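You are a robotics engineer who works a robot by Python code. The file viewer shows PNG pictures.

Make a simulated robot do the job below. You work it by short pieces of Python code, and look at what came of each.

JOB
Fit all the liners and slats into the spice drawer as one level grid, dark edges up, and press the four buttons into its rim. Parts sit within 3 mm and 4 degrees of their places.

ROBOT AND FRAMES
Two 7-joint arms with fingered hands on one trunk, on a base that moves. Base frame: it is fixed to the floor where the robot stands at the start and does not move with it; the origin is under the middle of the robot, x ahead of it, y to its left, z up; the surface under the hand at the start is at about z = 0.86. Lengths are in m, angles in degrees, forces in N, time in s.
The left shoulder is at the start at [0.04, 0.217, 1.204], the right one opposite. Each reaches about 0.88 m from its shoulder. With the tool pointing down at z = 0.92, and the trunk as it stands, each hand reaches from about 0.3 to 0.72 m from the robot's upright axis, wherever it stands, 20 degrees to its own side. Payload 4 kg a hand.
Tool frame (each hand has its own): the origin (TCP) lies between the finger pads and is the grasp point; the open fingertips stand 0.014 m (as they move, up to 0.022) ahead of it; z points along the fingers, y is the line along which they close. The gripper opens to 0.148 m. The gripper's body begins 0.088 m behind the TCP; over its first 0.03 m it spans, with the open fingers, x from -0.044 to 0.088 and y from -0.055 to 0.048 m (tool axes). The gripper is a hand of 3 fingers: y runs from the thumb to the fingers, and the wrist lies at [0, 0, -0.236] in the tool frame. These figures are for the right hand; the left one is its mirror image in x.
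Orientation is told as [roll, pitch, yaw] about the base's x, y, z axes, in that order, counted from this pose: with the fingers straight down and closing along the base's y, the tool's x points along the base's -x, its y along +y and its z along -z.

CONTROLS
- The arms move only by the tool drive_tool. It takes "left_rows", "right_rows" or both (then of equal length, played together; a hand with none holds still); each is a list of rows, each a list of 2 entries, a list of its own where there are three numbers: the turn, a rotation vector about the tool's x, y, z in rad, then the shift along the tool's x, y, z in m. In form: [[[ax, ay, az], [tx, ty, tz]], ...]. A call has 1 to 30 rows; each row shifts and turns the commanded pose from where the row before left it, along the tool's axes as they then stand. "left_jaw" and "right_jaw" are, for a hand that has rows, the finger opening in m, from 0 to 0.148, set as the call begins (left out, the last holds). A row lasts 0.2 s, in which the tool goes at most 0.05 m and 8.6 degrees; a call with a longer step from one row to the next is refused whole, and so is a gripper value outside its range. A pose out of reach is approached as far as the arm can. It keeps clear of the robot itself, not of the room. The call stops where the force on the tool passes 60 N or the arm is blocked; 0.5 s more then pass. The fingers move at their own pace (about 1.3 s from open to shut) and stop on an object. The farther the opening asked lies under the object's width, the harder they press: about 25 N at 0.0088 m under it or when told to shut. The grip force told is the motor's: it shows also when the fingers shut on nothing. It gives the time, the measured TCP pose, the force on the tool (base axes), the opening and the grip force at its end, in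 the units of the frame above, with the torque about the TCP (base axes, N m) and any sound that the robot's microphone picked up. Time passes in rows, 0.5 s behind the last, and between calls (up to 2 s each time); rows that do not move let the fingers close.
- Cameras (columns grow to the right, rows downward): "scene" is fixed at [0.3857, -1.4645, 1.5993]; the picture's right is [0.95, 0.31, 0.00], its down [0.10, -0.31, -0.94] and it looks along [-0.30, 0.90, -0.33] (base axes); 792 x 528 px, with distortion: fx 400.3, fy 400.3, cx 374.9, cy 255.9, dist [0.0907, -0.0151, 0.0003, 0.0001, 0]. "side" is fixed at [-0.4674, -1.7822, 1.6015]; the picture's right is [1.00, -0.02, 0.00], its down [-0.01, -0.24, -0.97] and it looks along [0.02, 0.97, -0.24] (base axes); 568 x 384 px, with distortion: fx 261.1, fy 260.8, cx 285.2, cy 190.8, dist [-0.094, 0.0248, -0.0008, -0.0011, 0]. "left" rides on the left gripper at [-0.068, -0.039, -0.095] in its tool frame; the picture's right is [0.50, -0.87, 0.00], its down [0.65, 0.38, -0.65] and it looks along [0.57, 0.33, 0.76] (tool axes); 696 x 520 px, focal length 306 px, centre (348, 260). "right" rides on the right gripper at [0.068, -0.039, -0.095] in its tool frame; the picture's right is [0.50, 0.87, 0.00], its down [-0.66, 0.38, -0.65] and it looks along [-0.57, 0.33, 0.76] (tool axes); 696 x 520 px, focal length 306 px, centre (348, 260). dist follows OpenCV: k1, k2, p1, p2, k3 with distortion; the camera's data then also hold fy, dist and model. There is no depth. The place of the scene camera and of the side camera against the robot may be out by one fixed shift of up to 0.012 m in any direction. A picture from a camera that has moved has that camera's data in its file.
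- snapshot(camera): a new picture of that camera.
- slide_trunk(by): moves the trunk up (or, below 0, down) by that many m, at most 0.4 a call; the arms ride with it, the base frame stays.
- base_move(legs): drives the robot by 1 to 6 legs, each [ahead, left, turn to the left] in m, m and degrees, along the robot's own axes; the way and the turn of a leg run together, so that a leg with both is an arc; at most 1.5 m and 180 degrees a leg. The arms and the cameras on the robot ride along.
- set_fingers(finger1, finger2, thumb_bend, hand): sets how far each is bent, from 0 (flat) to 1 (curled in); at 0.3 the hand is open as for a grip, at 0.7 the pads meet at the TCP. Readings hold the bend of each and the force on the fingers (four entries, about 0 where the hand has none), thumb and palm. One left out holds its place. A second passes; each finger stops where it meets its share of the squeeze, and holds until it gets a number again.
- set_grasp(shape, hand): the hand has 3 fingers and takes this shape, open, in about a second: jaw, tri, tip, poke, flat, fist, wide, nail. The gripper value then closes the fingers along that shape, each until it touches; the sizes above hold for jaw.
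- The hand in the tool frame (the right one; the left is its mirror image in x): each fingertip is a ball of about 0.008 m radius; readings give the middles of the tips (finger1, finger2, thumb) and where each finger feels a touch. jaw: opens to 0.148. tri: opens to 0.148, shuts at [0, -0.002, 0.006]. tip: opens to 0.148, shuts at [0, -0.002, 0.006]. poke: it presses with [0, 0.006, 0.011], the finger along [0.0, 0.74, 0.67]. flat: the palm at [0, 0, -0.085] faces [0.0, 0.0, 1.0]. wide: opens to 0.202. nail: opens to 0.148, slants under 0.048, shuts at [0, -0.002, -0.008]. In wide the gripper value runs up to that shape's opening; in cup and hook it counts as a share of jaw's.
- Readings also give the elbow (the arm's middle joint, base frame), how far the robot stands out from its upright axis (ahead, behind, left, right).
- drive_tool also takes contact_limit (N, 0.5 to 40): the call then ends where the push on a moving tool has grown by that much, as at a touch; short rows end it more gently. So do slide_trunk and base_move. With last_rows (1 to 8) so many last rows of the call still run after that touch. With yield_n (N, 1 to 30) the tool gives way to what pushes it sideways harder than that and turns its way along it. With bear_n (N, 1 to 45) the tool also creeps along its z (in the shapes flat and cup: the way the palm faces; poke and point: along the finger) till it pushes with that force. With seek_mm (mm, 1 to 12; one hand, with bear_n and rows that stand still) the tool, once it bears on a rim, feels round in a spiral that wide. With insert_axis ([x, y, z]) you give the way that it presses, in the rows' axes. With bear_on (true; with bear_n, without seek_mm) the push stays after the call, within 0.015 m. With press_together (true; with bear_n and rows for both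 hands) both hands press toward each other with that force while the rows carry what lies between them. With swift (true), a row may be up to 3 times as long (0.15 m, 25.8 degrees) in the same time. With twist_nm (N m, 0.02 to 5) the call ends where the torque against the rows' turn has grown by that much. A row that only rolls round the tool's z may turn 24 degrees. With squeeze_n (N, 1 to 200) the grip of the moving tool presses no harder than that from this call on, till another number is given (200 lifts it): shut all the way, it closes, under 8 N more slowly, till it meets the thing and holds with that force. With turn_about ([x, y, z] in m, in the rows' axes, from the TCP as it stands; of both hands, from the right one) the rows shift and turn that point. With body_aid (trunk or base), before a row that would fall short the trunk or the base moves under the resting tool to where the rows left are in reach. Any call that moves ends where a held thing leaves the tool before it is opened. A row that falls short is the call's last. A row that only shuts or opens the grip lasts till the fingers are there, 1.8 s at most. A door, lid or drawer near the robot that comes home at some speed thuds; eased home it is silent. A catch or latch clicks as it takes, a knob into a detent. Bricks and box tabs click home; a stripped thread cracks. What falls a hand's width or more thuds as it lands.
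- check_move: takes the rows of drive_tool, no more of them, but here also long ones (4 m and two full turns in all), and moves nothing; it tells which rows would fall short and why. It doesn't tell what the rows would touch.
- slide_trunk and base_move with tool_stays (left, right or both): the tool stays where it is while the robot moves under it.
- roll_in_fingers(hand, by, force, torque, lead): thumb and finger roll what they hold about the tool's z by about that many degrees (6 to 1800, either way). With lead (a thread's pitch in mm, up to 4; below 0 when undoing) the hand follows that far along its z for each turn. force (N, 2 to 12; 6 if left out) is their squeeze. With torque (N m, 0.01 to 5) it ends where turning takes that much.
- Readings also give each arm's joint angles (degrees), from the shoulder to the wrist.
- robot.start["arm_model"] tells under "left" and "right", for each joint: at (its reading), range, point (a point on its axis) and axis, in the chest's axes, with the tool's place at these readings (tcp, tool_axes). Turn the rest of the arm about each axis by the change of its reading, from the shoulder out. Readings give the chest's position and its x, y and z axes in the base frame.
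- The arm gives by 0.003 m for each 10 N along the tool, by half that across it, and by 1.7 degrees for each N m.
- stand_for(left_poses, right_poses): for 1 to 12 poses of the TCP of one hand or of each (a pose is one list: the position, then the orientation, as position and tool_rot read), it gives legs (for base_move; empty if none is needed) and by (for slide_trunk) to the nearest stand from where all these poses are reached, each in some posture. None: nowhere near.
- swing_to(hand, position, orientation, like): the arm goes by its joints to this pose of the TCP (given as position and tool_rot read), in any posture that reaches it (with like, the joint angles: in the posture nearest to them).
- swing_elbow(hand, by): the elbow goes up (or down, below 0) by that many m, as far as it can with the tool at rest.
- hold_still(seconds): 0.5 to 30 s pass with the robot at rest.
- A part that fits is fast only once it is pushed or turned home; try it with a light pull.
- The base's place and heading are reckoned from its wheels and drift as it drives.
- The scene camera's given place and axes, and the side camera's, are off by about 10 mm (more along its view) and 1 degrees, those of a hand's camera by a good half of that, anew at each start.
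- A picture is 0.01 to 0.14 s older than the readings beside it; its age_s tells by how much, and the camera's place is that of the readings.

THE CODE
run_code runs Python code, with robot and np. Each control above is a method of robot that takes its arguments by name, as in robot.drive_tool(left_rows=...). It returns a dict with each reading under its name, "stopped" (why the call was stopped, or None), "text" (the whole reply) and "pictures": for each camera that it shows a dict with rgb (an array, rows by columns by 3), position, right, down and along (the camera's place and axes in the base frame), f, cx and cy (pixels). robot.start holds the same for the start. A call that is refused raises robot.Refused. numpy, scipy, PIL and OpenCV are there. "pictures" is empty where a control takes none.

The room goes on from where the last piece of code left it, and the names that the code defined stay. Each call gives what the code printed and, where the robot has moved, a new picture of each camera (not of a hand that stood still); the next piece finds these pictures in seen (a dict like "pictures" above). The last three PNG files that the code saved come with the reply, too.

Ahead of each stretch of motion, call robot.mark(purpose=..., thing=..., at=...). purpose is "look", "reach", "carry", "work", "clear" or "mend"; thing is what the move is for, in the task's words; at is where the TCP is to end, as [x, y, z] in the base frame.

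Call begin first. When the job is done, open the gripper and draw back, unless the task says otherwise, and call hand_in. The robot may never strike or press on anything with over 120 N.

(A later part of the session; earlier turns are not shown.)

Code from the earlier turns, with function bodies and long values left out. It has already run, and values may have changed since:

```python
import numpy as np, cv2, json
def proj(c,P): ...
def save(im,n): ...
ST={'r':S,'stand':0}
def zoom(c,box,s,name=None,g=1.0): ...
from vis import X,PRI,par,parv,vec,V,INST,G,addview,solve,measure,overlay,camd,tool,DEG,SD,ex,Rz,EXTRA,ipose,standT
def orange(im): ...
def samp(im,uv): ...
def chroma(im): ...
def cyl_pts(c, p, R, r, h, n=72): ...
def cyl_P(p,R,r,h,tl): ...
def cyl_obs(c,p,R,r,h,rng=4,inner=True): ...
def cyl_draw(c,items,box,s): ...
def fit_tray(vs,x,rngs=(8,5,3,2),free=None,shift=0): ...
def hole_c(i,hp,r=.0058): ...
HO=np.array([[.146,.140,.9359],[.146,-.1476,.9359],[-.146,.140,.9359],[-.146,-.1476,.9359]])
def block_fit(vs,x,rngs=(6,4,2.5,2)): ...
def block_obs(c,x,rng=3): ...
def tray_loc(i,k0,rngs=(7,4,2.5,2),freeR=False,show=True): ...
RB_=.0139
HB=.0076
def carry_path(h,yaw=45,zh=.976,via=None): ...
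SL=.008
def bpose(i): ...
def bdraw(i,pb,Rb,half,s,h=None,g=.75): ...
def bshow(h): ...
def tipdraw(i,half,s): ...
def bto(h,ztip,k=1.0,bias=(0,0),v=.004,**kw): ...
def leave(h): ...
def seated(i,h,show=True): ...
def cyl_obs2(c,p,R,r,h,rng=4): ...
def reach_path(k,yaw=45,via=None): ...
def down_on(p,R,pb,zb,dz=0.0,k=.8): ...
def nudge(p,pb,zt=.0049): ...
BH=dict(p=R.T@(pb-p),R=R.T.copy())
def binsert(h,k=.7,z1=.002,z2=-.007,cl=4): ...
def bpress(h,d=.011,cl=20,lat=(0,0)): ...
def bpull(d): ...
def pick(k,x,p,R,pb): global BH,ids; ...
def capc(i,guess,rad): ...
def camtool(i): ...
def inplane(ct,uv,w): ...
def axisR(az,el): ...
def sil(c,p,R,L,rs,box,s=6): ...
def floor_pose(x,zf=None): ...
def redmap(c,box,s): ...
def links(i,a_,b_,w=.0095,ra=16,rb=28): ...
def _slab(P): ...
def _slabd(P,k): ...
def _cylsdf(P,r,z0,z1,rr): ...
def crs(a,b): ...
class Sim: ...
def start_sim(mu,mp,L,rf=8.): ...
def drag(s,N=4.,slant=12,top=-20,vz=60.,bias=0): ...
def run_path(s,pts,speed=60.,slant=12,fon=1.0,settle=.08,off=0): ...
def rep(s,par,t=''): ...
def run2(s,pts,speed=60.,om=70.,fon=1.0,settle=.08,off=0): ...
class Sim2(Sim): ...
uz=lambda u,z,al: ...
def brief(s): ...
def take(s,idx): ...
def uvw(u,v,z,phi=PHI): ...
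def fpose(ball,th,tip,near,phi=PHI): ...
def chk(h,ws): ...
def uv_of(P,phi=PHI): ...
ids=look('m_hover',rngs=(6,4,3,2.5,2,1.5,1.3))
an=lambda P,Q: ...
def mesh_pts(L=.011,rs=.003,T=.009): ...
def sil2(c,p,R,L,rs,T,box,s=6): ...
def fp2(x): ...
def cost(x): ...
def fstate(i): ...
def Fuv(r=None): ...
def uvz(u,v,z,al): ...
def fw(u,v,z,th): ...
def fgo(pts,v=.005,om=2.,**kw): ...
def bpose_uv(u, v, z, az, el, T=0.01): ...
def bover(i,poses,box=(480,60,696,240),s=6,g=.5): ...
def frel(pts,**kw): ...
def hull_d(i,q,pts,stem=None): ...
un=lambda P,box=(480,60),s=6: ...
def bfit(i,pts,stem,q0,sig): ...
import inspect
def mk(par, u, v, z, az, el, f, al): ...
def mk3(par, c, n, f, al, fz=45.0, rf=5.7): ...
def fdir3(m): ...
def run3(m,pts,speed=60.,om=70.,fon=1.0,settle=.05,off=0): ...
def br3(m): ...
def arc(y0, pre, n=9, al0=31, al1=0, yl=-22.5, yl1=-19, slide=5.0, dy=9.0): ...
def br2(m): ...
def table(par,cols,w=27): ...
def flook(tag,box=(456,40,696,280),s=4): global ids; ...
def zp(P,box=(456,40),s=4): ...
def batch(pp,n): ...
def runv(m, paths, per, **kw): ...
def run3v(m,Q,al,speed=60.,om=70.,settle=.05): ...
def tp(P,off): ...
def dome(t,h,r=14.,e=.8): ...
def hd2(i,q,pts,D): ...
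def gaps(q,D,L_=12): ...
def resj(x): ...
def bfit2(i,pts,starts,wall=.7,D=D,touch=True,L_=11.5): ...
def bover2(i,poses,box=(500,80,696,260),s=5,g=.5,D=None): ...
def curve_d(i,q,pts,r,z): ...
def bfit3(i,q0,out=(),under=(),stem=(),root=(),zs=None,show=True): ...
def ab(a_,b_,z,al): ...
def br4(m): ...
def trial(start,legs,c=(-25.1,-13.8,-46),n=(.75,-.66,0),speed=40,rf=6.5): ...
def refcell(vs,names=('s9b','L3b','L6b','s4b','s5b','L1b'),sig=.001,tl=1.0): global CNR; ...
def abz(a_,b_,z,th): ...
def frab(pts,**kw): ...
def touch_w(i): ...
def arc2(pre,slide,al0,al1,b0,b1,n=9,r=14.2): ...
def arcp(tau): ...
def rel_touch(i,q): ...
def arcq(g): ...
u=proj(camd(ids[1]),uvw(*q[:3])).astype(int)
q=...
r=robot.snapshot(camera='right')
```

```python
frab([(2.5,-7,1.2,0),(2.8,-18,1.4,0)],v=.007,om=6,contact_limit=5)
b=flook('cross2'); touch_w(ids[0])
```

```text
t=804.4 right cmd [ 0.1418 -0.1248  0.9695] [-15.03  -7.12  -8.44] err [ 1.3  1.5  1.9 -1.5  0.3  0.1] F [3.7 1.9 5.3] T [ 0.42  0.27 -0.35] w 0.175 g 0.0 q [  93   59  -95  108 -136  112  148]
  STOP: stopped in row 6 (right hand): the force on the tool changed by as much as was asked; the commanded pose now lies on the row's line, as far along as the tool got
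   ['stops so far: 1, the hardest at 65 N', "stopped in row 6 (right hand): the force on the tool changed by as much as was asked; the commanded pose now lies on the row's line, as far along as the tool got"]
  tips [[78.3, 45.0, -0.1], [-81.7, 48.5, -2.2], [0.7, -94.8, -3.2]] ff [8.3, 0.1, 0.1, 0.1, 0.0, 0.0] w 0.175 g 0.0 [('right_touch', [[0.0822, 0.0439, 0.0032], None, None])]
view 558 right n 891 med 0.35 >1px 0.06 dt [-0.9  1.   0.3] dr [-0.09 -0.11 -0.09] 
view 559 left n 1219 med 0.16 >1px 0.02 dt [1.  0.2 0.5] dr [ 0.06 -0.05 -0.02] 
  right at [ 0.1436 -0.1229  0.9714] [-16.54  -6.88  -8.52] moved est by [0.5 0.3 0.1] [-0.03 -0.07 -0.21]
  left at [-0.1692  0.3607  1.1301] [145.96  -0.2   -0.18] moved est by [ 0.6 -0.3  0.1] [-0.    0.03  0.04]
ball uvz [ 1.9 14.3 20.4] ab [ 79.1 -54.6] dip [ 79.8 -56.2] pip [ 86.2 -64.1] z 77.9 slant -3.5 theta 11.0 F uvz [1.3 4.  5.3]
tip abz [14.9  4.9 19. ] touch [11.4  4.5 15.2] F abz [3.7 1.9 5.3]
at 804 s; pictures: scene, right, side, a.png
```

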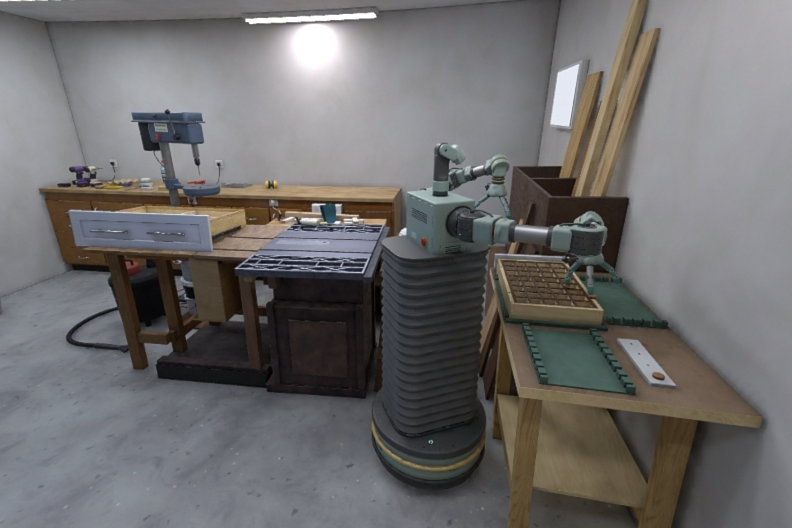

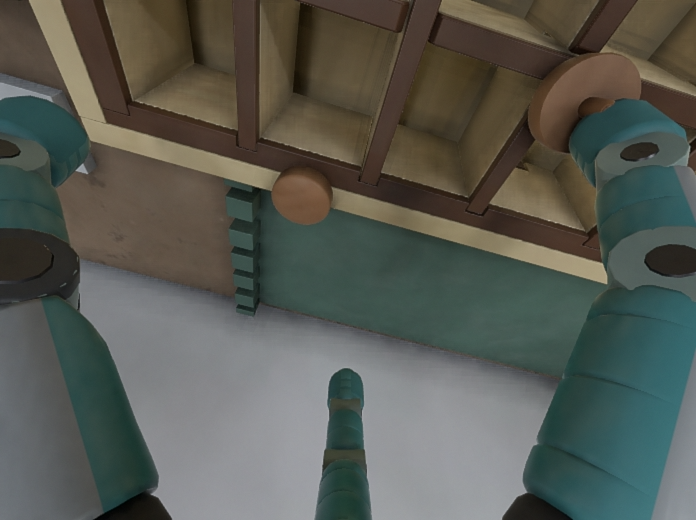

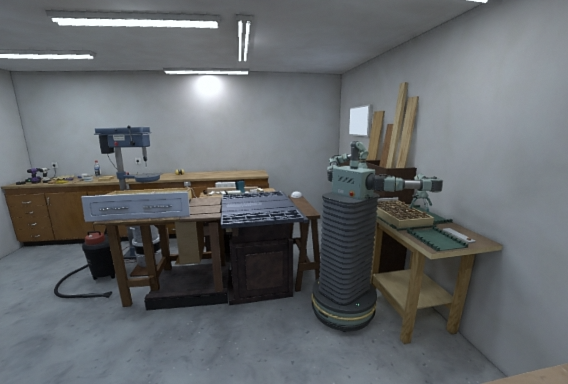

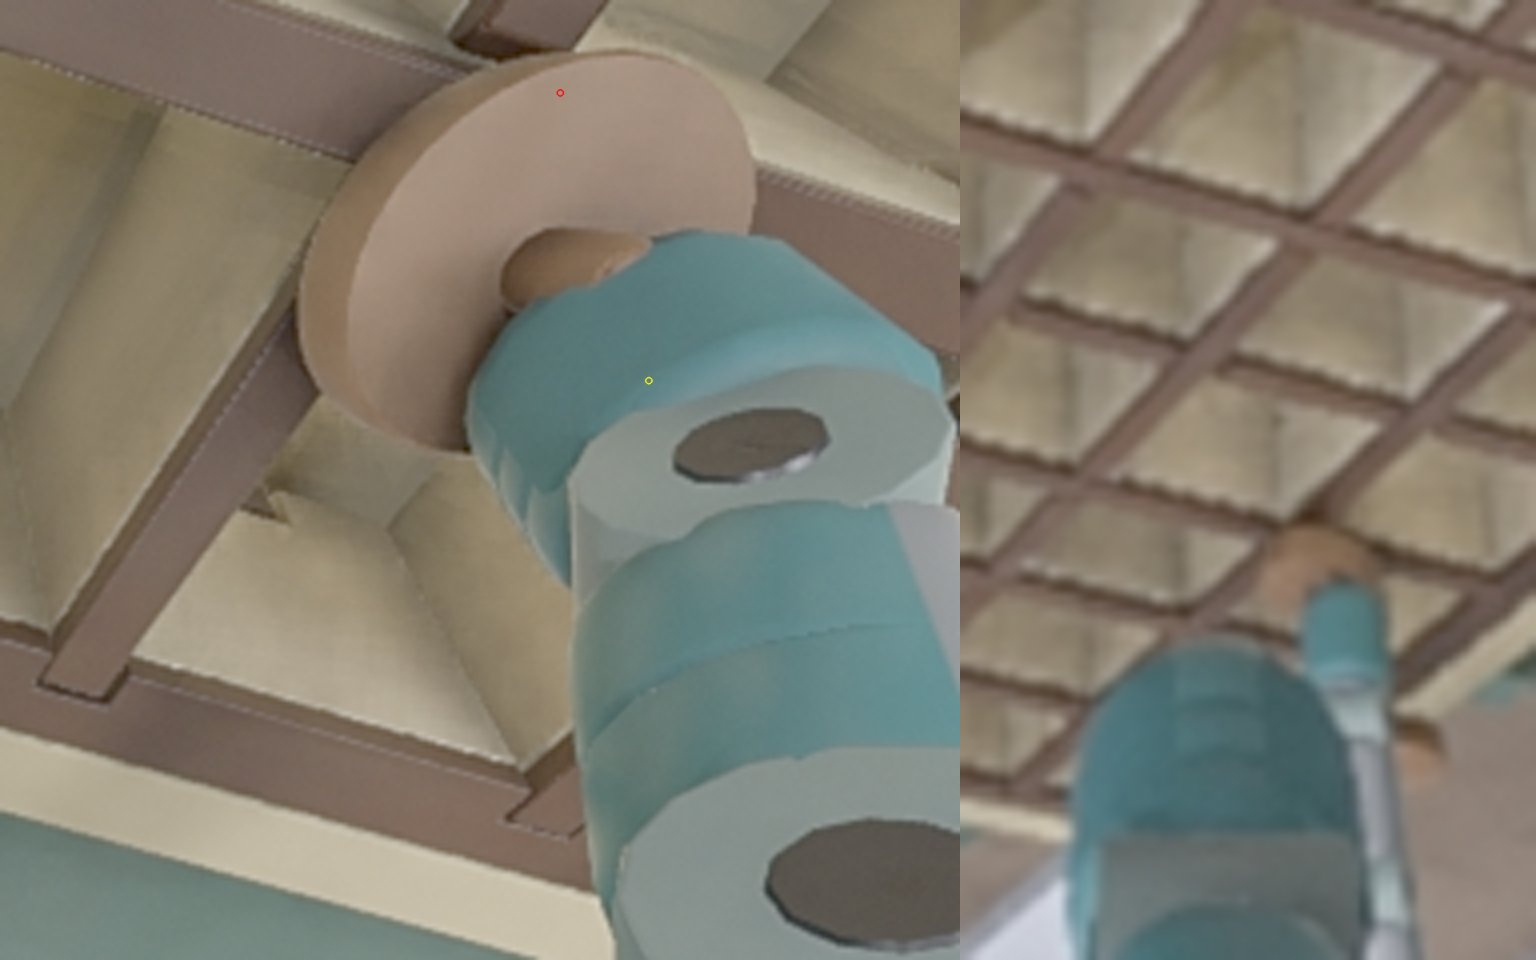

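```python
q=bfit3(ids[0],(3,8,13,-60,-75),zp([(298,310),(310,372),(350,420),(420,448),(465,452),(312,235),(360,158),(440,92),(530,57),(620,50),(695,72),(742,125),(755,195)]),zp([(348,320),(360,255),(405,180),(470,110),(540,70),(355,370),(385,420)]),zp([(580,229),(630,233),(650,243),(560,292)]),zp([(501,280),(515,248),(545,230),(510,303)]))
rel_touch(ids[0],q)
u=proj(camd(ids[1]),uvw(*q[:3])).astype(int)
save(np.hstack([bover2(ids[0],[q],box=(500,30,680,190),s=5),bover2(ids[1],[q],box=(u[0]-25,u[1]-25,u[0]+25,u[1]+25),s=16,g=.7)]),'a.png')
```

```text
cost 18.2 q [   5.1    7.    12.1 -132.   -72.4] ab rel [8.6 1.3] n [ 0.3   0.02 -0.95] gaps [-24.7 -12.7  58.6  -7.8  -1.9] 
  res [ 0.   0.2 -0.1 -0.6 -0.4  1.  -0.1  0.1  0.3 -0.8 -0.   0.4 -0.1 -0.8  0.1 -0.   1.   0.1  0.1  0.2  0.   0.   0.2 -0.1  5.5 -0.9 -0.8 -0.1 -0.6]
tip lateral 3.7 along 8.1 off underside 4.6
touch lateral 3.2 along 3.6 off underside 2.0
edge lateral -0.1 along -10.5 off underside -9.4
at 804 s; pictures: a.png
```

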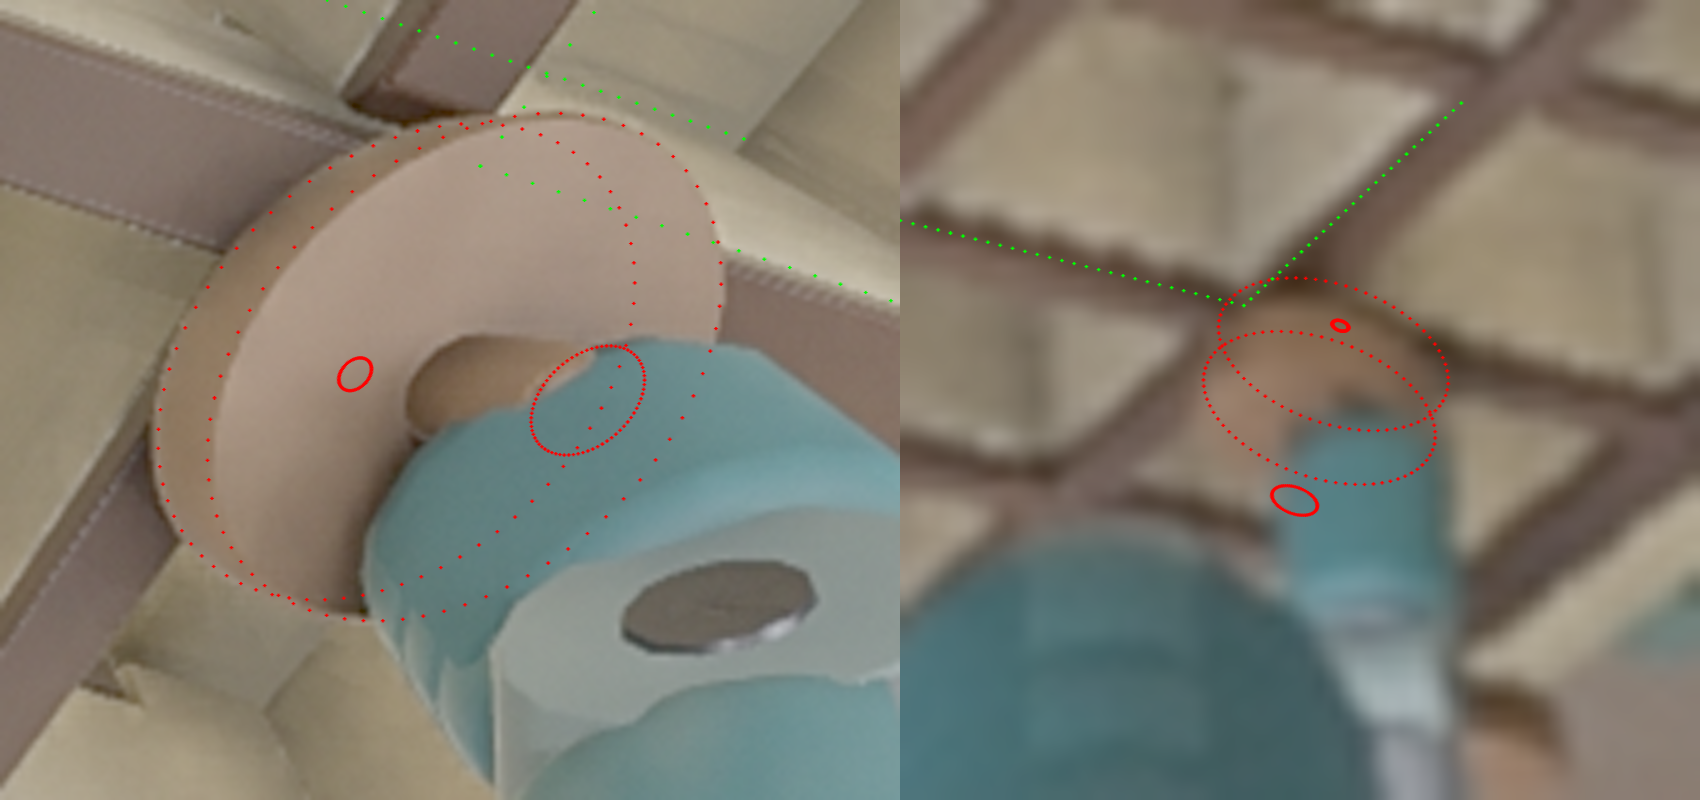

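```python
frab([(5,-2,-1,0),(10,-2.5,1,0),(12.5,0,16,0)],v=.008,om=6,contact_limit=8)
b=flook('free',box=(400,0,640,240)); touch_w(ids[0])
```

```text
t=807.4 right cmd [ 0.1561 -0.1229  0.9874] [-16.54  -6.88  -8.52] err [-1.4 -0.3 -4.   0.9 -0.6 -0.2] F [-0.6 -0.5 -1.3] T [-0.03 -0.04  0.01] w 0.176 g 0.2 q [  95   58  -95  106 -136  114  145]
   ['stops so far: 1, the hardest at 65 N']
  tips [[83.7, 48.1, -2.8], [-81.7, 48.5, -2.2], [0.7, -94.8, -3.2]] ff [0.0, 0.1, 0.0, 0.0, 0.1, 0.0] w 0.176 g 0.2 []
view 560 right n 764 med 0.46 >1px 0.08 dt [-1.7  1.4  0.9] dr [-0.13 -0.04 -0.07] 
view 561 left n 1220 med 0.17 >1px 0.02 dt [0.9 0.2 0.5] dr [ 0.06 -0.06 -0.01] 
  right at [ 0.1539 -0.1231  0.9839] [-15.64  -7.64  -8.78] moved est by [-2.2 -0.2 -3.5] [ 0.89 -0.76 -0.26]
  left at [-0.1693  0.3604  1.1303] [145.97  -0.18  -0.19] moved est by [-0.1 -0.3  0.1] [ 0.01  0.02 -0.01]
ball uvz [ 9.5 19.9 31.6] ab [ 88.5 -56. ] dip [ 89.1 -57.2] pip [ 95.5 -64.5] z 89.3 slant -2.8 theta 11.6 F uvz [-0.  -0.8 -1.3]
tip abz [19.7  8.2 31.7] touch None F abz [-0.6 -0.5 -1.3]
at 807 s; pictures: scene, right, side, a.png
```

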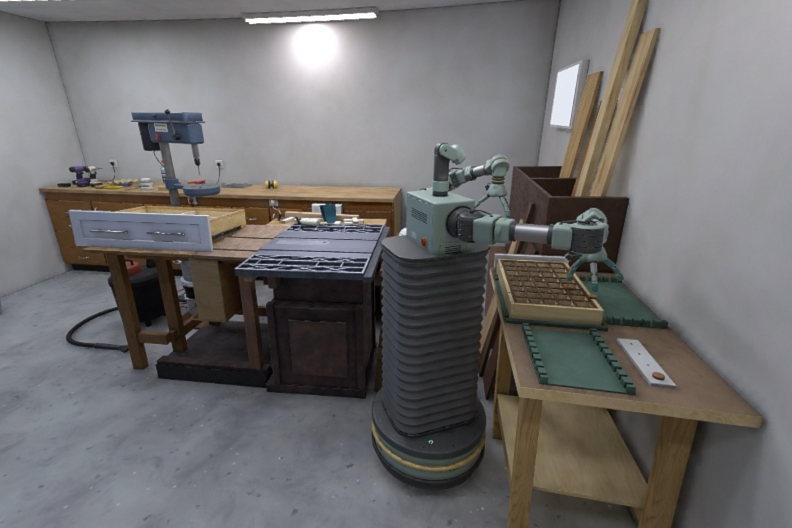

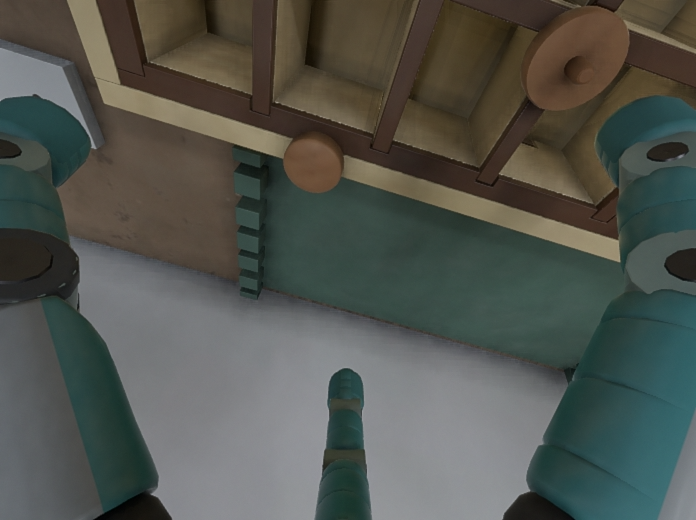

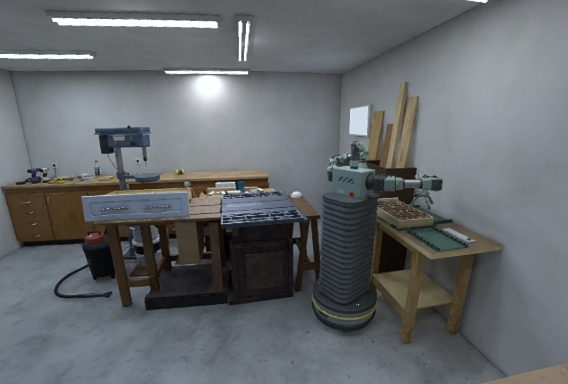

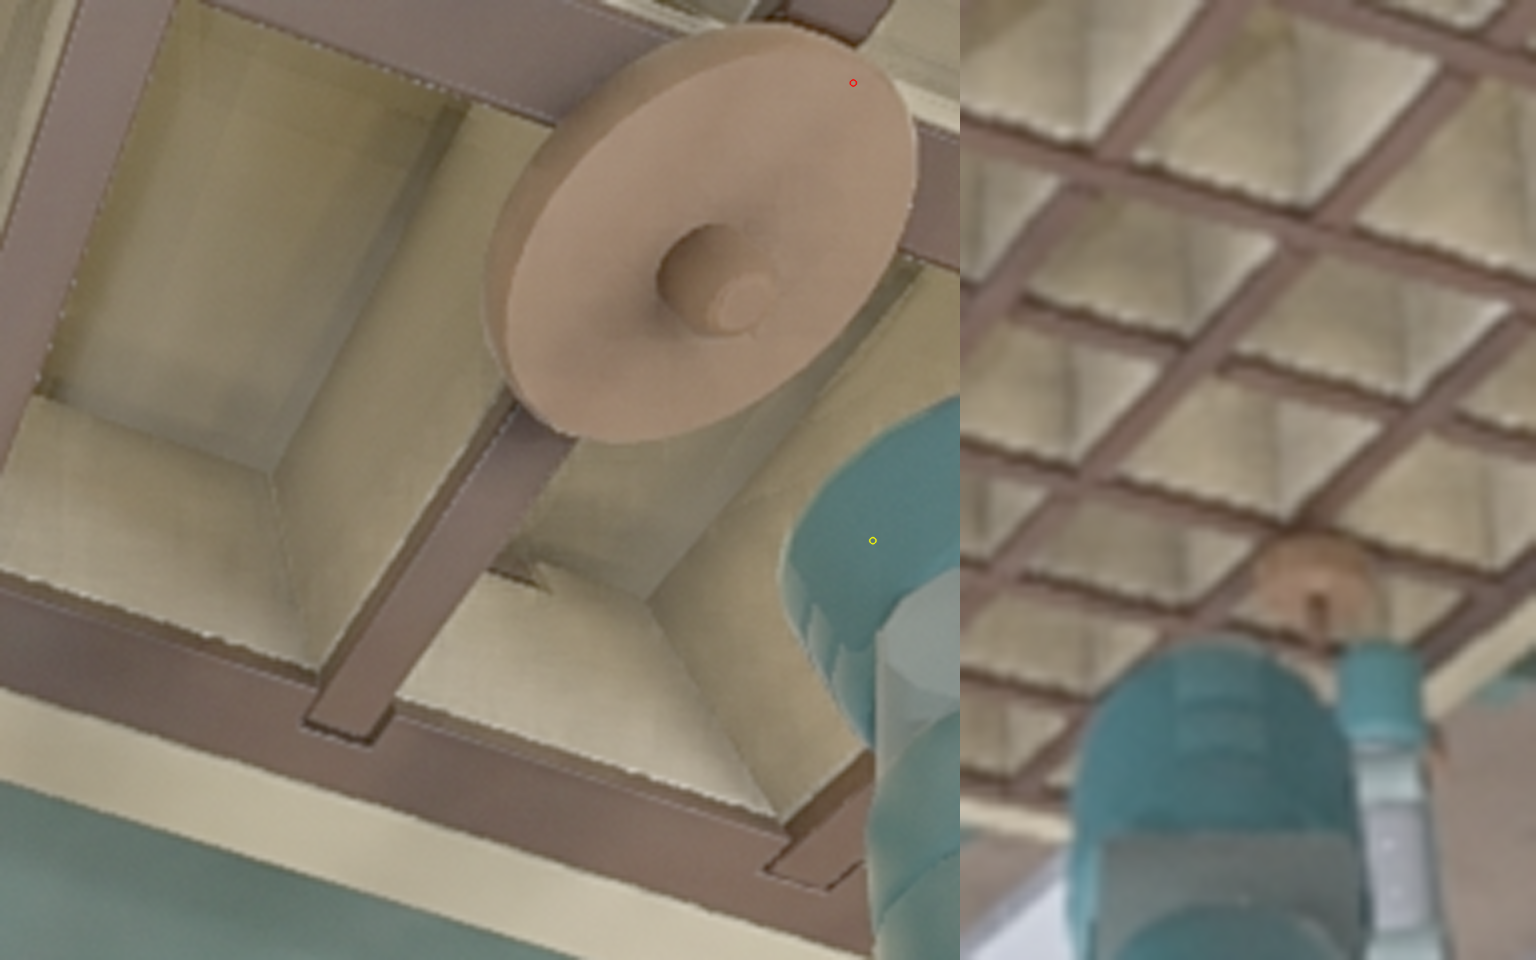

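```python
bx=(400,0)
q=bfit3(ids[0],(7,8,10,-135,-88),zp([(486,300),(497,365),(540,420),(610,443),(700,430),(790,385),(870,300),(910,210),(915,130),(870,58),(780,25),(690,32),(600,85),(525,170)],bx),zp([(507,320),(520,250),(575,160),(650,90),(740,53)],bx),(),zp([(657,285),(672,245),(705,225),(670,318)],bx))
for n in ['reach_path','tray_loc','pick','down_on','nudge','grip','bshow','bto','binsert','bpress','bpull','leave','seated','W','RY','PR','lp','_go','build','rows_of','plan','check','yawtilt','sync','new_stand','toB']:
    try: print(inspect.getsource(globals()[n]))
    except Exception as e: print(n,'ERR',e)
```

```text
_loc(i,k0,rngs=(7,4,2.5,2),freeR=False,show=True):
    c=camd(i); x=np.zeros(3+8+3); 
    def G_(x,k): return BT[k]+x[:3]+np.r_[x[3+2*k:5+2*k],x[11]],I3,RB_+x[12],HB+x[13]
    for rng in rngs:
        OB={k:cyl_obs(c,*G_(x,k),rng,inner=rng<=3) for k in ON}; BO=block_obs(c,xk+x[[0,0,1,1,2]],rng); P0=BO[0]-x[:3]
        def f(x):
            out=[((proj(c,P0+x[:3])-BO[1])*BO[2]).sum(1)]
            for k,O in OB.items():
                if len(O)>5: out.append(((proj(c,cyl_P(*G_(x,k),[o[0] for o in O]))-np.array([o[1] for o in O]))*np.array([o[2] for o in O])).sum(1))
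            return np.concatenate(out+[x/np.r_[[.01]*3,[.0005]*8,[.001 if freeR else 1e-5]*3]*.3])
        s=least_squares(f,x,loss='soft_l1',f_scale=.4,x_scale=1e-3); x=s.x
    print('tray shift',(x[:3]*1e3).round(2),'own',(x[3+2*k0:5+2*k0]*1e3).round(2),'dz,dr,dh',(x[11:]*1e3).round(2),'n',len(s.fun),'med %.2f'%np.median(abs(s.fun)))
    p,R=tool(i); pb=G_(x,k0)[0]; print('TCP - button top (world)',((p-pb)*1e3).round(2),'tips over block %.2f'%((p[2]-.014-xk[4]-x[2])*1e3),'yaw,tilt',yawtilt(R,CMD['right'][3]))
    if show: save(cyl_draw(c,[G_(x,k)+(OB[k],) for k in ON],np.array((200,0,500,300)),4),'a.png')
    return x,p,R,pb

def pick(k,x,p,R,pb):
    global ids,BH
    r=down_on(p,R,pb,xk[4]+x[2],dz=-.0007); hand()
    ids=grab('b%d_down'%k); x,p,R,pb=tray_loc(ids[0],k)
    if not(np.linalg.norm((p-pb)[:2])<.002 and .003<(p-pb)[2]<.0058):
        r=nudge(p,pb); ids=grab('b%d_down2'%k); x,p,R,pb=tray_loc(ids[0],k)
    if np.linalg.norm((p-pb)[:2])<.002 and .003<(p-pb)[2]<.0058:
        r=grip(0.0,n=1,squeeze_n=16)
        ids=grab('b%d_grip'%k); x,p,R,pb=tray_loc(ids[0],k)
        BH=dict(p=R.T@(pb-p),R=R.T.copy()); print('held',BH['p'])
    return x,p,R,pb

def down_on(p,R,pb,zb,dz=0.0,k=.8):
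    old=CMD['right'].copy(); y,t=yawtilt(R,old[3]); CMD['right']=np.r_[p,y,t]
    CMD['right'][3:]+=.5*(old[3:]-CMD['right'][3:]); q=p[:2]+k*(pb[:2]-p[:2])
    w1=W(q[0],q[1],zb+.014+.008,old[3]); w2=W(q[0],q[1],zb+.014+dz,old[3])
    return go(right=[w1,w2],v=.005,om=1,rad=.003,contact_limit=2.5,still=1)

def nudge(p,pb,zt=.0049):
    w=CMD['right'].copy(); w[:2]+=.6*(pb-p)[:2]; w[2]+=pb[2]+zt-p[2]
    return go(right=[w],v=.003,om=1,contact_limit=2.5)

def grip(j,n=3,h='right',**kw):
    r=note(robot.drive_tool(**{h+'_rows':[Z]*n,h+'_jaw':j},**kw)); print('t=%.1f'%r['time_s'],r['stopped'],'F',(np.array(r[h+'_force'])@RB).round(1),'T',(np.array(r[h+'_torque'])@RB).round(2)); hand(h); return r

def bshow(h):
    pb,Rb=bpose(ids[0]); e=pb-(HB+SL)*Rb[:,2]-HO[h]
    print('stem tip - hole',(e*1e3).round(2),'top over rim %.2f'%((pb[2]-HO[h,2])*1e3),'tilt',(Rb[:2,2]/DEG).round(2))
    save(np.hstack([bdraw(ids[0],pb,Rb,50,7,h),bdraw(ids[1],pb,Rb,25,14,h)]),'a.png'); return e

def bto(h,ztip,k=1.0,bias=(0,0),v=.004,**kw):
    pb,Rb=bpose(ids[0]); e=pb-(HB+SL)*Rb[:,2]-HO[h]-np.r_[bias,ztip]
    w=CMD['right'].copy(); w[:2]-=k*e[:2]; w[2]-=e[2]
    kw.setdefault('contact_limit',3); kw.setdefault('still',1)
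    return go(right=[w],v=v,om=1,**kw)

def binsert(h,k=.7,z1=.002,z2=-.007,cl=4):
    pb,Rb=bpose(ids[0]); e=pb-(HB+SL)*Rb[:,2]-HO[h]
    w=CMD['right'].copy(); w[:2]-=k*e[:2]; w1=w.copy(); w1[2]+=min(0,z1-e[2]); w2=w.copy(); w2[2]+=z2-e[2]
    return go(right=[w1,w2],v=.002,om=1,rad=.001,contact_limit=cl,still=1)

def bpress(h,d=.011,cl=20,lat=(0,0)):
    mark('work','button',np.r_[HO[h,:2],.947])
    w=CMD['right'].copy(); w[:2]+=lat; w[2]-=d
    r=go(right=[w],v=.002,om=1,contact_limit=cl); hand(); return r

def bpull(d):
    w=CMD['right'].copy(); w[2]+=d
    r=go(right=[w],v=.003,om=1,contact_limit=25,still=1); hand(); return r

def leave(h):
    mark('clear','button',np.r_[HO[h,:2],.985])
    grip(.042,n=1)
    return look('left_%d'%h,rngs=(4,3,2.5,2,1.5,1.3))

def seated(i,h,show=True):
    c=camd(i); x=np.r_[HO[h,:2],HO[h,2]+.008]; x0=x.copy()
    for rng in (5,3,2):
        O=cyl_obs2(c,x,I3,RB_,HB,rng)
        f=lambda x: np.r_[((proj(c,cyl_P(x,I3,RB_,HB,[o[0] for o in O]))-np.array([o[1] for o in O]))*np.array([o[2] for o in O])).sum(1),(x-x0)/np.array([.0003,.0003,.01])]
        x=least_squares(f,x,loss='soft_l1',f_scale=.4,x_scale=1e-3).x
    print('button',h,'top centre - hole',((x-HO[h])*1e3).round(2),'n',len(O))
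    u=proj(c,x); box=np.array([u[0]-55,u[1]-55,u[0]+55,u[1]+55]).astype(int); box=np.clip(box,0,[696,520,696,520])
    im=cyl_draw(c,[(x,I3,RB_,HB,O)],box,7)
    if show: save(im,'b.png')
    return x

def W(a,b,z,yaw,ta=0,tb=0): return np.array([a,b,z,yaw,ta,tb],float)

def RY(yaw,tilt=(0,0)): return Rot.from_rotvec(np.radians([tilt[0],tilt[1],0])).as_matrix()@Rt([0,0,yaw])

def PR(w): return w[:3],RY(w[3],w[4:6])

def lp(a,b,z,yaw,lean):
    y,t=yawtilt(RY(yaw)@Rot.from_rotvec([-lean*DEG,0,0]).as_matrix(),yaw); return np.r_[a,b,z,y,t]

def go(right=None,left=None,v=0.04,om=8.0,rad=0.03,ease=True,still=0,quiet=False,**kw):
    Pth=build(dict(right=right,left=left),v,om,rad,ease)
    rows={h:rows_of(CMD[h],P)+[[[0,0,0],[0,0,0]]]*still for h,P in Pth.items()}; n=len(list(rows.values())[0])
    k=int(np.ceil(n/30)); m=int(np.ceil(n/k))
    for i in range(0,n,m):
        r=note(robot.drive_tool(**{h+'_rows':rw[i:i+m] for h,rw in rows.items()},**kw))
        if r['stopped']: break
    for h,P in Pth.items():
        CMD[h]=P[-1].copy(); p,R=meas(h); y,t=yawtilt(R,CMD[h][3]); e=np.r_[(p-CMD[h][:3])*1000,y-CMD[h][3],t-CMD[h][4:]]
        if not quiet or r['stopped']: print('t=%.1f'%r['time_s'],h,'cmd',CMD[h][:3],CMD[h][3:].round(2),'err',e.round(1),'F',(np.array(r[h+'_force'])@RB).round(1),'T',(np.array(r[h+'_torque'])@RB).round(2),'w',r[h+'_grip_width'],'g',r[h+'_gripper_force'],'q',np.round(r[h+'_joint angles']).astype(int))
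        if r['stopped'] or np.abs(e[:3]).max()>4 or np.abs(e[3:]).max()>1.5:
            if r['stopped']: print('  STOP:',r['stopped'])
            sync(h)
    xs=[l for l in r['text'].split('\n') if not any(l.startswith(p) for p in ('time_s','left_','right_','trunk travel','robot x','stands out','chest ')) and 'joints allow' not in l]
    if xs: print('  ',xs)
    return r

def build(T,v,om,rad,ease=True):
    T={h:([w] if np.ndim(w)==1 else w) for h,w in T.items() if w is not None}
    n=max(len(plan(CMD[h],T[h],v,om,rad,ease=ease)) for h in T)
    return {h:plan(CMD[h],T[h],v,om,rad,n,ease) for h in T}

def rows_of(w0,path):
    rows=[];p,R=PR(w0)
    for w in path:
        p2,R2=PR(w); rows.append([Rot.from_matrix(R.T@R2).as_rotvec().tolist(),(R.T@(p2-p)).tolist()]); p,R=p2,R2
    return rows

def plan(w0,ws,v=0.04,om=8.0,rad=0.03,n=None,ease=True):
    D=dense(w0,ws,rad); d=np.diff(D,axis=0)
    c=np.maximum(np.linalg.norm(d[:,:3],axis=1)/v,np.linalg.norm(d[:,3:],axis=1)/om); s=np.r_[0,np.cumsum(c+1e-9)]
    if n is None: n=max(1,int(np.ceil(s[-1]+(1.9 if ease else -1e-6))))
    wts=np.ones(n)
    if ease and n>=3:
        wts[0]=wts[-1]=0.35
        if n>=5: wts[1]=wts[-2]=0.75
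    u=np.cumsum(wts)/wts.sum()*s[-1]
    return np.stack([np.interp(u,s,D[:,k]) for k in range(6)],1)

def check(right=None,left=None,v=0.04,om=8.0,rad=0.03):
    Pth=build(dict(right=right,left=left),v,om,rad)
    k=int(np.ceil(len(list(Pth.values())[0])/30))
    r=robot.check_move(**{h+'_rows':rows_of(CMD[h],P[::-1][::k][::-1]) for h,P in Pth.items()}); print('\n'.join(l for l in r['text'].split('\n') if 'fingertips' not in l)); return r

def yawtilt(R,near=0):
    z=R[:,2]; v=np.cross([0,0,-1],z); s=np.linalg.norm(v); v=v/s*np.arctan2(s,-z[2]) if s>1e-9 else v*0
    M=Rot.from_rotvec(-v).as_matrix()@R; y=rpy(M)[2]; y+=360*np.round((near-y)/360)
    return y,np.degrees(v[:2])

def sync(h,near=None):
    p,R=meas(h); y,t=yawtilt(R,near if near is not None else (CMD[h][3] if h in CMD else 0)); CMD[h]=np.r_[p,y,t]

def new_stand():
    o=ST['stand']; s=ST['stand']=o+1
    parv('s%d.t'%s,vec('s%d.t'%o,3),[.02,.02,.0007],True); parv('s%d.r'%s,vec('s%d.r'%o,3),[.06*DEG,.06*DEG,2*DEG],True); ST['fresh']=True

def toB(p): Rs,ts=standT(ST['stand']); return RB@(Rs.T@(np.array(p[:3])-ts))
at 807 s; pictures: none, as the robot has not moved
```

```python
print('button',q.round(1),(uvw(*q[:3])*1e3).round(1)); QB=q.copy()
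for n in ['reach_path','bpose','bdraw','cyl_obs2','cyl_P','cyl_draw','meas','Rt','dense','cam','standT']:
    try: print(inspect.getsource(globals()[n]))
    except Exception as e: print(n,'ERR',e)
print('RB_,HB,SL',RB_,HB,SL,'HO',HO,'BH',BH)
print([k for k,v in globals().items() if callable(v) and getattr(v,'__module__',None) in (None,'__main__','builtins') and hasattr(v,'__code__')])
am=robot.start['arm_model']; print({h:[j['range'] for j in am[h]['joints']] if 'joints' in am[h] else am[h] for h in am})
```

```text
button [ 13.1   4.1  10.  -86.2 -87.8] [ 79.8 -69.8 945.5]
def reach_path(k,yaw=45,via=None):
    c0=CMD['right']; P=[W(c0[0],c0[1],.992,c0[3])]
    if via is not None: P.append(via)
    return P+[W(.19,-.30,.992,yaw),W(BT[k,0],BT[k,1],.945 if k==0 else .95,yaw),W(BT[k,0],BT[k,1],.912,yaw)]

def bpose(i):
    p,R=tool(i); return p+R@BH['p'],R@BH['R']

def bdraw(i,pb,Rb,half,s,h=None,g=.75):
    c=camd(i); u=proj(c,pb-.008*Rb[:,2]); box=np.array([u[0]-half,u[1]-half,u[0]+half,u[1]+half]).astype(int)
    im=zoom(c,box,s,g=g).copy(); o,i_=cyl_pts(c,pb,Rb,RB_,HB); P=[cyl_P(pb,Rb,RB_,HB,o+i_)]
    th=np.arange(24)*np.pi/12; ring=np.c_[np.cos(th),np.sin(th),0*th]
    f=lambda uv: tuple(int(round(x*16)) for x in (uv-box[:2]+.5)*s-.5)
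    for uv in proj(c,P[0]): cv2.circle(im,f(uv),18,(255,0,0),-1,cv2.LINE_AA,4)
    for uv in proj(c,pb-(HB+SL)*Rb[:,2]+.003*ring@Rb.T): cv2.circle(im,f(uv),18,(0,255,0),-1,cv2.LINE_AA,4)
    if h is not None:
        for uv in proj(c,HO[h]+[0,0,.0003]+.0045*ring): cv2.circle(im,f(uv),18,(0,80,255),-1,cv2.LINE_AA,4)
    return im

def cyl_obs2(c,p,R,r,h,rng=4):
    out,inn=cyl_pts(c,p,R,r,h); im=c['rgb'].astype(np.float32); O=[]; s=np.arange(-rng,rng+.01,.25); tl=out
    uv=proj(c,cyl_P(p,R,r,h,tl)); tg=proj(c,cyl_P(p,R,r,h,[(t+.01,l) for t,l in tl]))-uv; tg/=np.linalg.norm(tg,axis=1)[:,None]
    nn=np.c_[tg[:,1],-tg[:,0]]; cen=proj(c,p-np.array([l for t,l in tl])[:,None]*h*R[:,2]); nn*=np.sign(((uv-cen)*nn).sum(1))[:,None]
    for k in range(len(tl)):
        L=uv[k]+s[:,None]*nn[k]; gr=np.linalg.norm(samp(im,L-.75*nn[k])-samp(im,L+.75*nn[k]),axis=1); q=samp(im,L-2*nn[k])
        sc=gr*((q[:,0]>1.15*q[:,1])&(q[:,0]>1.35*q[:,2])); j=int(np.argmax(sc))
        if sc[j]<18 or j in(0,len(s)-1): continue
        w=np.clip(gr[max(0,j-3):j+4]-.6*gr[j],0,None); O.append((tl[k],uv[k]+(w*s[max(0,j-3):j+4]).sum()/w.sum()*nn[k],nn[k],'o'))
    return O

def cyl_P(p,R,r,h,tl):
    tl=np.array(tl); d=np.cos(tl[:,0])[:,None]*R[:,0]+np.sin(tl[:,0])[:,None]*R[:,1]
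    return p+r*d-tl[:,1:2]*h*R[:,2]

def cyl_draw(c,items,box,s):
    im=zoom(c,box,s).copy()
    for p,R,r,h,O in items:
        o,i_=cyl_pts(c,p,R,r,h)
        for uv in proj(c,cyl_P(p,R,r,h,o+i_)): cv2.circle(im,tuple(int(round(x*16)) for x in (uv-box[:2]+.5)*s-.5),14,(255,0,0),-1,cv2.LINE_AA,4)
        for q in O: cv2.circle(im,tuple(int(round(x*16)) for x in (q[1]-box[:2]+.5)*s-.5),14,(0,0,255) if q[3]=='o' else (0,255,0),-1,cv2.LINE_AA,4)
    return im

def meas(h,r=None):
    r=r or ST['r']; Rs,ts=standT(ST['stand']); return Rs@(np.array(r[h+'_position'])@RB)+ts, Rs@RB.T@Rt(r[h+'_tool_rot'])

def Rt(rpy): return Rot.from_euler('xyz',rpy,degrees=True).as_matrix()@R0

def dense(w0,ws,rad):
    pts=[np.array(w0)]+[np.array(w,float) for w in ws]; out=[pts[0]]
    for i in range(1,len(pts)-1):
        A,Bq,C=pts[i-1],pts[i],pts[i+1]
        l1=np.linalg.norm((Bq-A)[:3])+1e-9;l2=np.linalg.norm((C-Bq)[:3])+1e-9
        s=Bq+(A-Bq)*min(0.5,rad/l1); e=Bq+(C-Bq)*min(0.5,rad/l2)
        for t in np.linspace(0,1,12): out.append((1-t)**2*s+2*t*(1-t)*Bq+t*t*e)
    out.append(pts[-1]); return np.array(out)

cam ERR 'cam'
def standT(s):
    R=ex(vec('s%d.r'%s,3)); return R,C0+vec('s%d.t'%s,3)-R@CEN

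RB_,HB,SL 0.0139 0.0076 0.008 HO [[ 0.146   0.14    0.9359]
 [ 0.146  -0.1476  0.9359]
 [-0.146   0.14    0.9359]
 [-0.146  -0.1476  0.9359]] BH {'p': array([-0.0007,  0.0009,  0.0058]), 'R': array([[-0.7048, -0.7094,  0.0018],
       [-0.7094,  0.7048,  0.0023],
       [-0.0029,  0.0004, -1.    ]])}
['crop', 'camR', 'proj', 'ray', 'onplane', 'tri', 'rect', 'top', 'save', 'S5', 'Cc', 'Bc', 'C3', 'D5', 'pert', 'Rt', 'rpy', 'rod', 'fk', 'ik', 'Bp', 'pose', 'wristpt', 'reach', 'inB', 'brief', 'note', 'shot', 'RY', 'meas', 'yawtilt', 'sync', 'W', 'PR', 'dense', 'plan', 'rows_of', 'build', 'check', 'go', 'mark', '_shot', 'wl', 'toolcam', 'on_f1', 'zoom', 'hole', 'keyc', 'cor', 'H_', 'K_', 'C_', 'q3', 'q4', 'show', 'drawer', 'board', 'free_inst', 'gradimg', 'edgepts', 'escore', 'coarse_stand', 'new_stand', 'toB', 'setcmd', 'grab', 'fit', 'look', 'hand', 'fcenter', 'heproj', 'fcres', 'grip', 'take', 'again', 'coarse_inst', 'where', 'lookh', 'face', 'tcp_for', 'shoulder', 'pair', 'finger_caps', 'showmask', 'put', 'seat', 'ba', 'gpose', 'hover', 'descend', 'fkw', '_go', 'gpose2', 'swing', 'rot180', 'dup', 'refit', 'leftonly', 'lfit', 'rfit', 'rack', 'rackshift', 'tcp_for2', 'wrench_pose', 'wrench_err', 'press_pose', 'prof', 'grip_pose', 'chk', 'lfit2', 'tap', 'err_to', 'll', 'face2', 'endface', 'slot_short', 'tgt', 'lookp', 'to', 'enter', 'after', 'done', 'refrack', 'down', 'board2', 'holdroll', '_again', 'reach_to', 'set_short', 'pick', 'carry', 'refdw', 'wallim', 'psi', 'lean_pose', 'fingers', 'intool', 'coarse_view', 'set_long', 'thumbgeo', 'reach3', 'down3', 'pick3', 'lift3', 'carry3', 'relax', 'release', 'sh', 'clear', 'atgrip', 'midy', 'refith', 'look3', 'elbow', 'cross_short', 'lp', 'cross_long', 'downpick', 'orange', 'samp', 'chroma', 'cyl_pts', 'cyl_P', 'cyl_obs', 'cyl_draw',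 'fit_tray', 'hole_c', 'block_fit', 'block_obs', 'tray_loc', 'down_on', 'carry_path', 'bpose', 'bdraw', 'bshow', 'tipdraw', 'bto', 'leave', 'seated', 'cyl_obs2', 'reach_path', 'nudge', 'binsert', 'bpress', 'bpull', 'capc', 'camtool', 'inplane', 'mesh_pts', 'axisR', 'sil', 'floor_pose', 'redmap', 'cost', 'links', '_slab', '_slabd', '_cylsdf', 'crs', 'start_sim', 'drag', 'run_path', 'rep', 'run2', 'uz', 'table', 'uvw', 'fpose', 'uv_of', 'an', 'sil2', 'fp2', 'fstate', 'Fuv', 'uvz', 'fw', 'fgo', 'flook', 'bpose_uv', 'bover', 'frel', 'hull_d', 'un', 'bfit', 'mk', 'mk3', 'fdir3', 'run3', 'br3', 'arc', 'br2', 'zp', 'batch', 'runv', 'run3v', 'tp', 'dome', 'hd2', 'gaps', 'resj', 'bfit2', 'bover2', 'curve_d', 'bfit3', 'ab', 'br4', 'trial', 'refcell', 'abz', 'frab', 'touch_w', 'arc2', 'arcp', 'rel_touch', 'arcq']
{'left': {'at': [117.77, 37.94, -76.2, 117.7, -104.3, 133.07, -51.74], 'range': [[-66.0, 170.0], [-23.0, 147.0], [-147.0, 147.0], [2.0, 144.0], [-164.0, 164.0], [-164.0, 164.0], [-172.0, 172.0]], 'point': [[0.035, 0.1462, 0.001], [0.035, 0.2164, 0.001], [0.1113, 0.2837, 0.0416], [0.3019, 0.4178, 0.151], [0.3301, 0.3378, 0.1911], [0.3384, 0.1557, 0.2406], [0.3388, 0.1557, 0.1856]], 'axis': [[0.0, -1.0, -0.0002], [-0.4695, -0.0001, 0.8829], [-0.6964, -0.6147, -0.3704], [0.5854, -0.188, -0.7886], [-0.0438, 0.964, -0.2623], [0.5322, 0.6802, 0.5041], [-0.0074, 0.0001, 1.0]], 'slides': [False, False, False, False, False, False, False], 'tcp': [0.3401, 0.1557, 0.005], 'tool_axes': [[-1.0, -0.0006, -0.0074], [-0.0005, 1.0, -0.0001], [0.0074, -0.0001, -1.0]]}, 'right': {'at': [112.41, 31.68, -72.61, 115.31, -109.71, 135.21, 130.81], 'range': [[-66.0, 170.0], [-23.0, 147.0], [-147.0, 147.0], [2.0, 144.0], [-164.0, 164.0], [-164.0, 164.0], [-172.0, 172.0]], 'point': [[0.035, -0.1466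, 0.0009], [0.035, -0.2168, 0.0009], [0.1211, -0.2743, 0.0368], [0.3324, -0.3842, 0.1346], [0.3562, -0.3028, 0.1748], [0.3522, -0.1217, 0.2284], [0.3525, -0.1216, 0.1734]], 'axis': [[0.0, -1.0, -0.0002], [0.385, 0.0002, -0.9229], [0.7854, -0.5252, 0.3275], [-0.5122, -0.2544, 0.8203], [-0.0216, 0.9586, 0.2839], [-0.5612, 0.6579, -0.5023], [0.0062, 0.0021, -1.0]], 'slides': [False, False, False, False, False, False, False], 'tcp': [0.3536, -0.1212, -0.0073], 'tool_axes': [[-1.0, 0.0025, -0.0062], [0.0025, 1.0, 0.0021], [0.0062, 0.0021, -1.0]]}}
at 807 s; pictures: none, as the robot has not moved
```

```python
print(ST['r']['text'] if 'text' in ST['r'] else ST['r'].keys())
s1=robot.snapshot(camera='scene')['pictures']['scene']; s2=robot.snapshot(camera='right')['pictures']['right']; s3=robot.snapshot(camera='left')['pictures']['left']
save(cv2.resize(s1['rgb'],None,fx=2,fy=2,interpolation=cv2.INTER_CUBIC),'a.png'); save(cv2.resize(s2['rgb'],None,fx=1.6,fy=1.6,interpolation=cv2.INTER_CUBIC),'b.png'); save(cv2.resize(s3['rgb'],None,fx=1.6,fy=1.6,interpolation=cv2.INTER_CUBIC),'c.png')
```

```text
time_s: 807.4
left_position: [0.3022, 0.5674, 1.1309]
left_tool_rot: [0.0, 0.3, 153.3]
left_force: [0.3, -0.1, 0.1]
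left_torque: [-0.03, 0.03, 0.02]
left_grip_width: 0.2013
left_gripper_force: 0.1
left_shape: wide
left_bend: [0.05, 0.05, 0.0]
left_finger forces: [0.0, 0.0, 0.1, 0.0, 0.1, 0.1]
left_fingertips: [[-0.0953, 0.0555, -0.0126], [0.0953, 0.0551, -0.0124], [-0.0001, -0.1092, -0.0143]]
left_joint angles: [101.2, 43.1, -75.1, 108.8, -127.1, 138.2, 43.2]
left_elbow: [0.0631, 0.6809, 1.2739]
right_position: [0.6852, 0.1294, 0.9837]
right_tool_rot: [-4.9, -10.4, -7.8]
right_force: [-0.5, -0.6, -1.3]
right_torque: [-0.02, -0.04, 0.01]
right_grip_width: 0.176
right_gripper_force: 0.2
right_shape: wide
right_bend: [0.19, 0.19, 0.14]
right_finger forces: [0.0, 0.1, 0.0, 0.0, 0.1, 0.0]
right_fingertips: [[0.0837, 0.0481, -0.0028], [-0.0817, 0.0485, -0.0022], [0.0007, -0.0948, -0.0032]]
right_joint angles: [94.7, 58.2, -95.3, 105.8, -136.0, 114.1, 144.6]
right_elbow: [0.5831, -0.1241, 1.2242]
right joints allow a turn about the tool's z of: [50.0, -330.0]
trunk travel left (down, up): [-0.381, 0.124]
robot x, y, heading: [0.0686, 0.1338, 36.5]
stands out: [0.592, 0.276, 0.516, 0.582]
chest position: [0.0756, 0.1367, 1.2099]
chest axes: [[0.8015, 0.598, -0.0043], [-0.598, 0.8015, 0.0005], [0.0038, 0.0022, 1.0]]
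stops so far: 1, the hardest at 65 N
at 807 s; pictures: a.png, b.png, c.png
```

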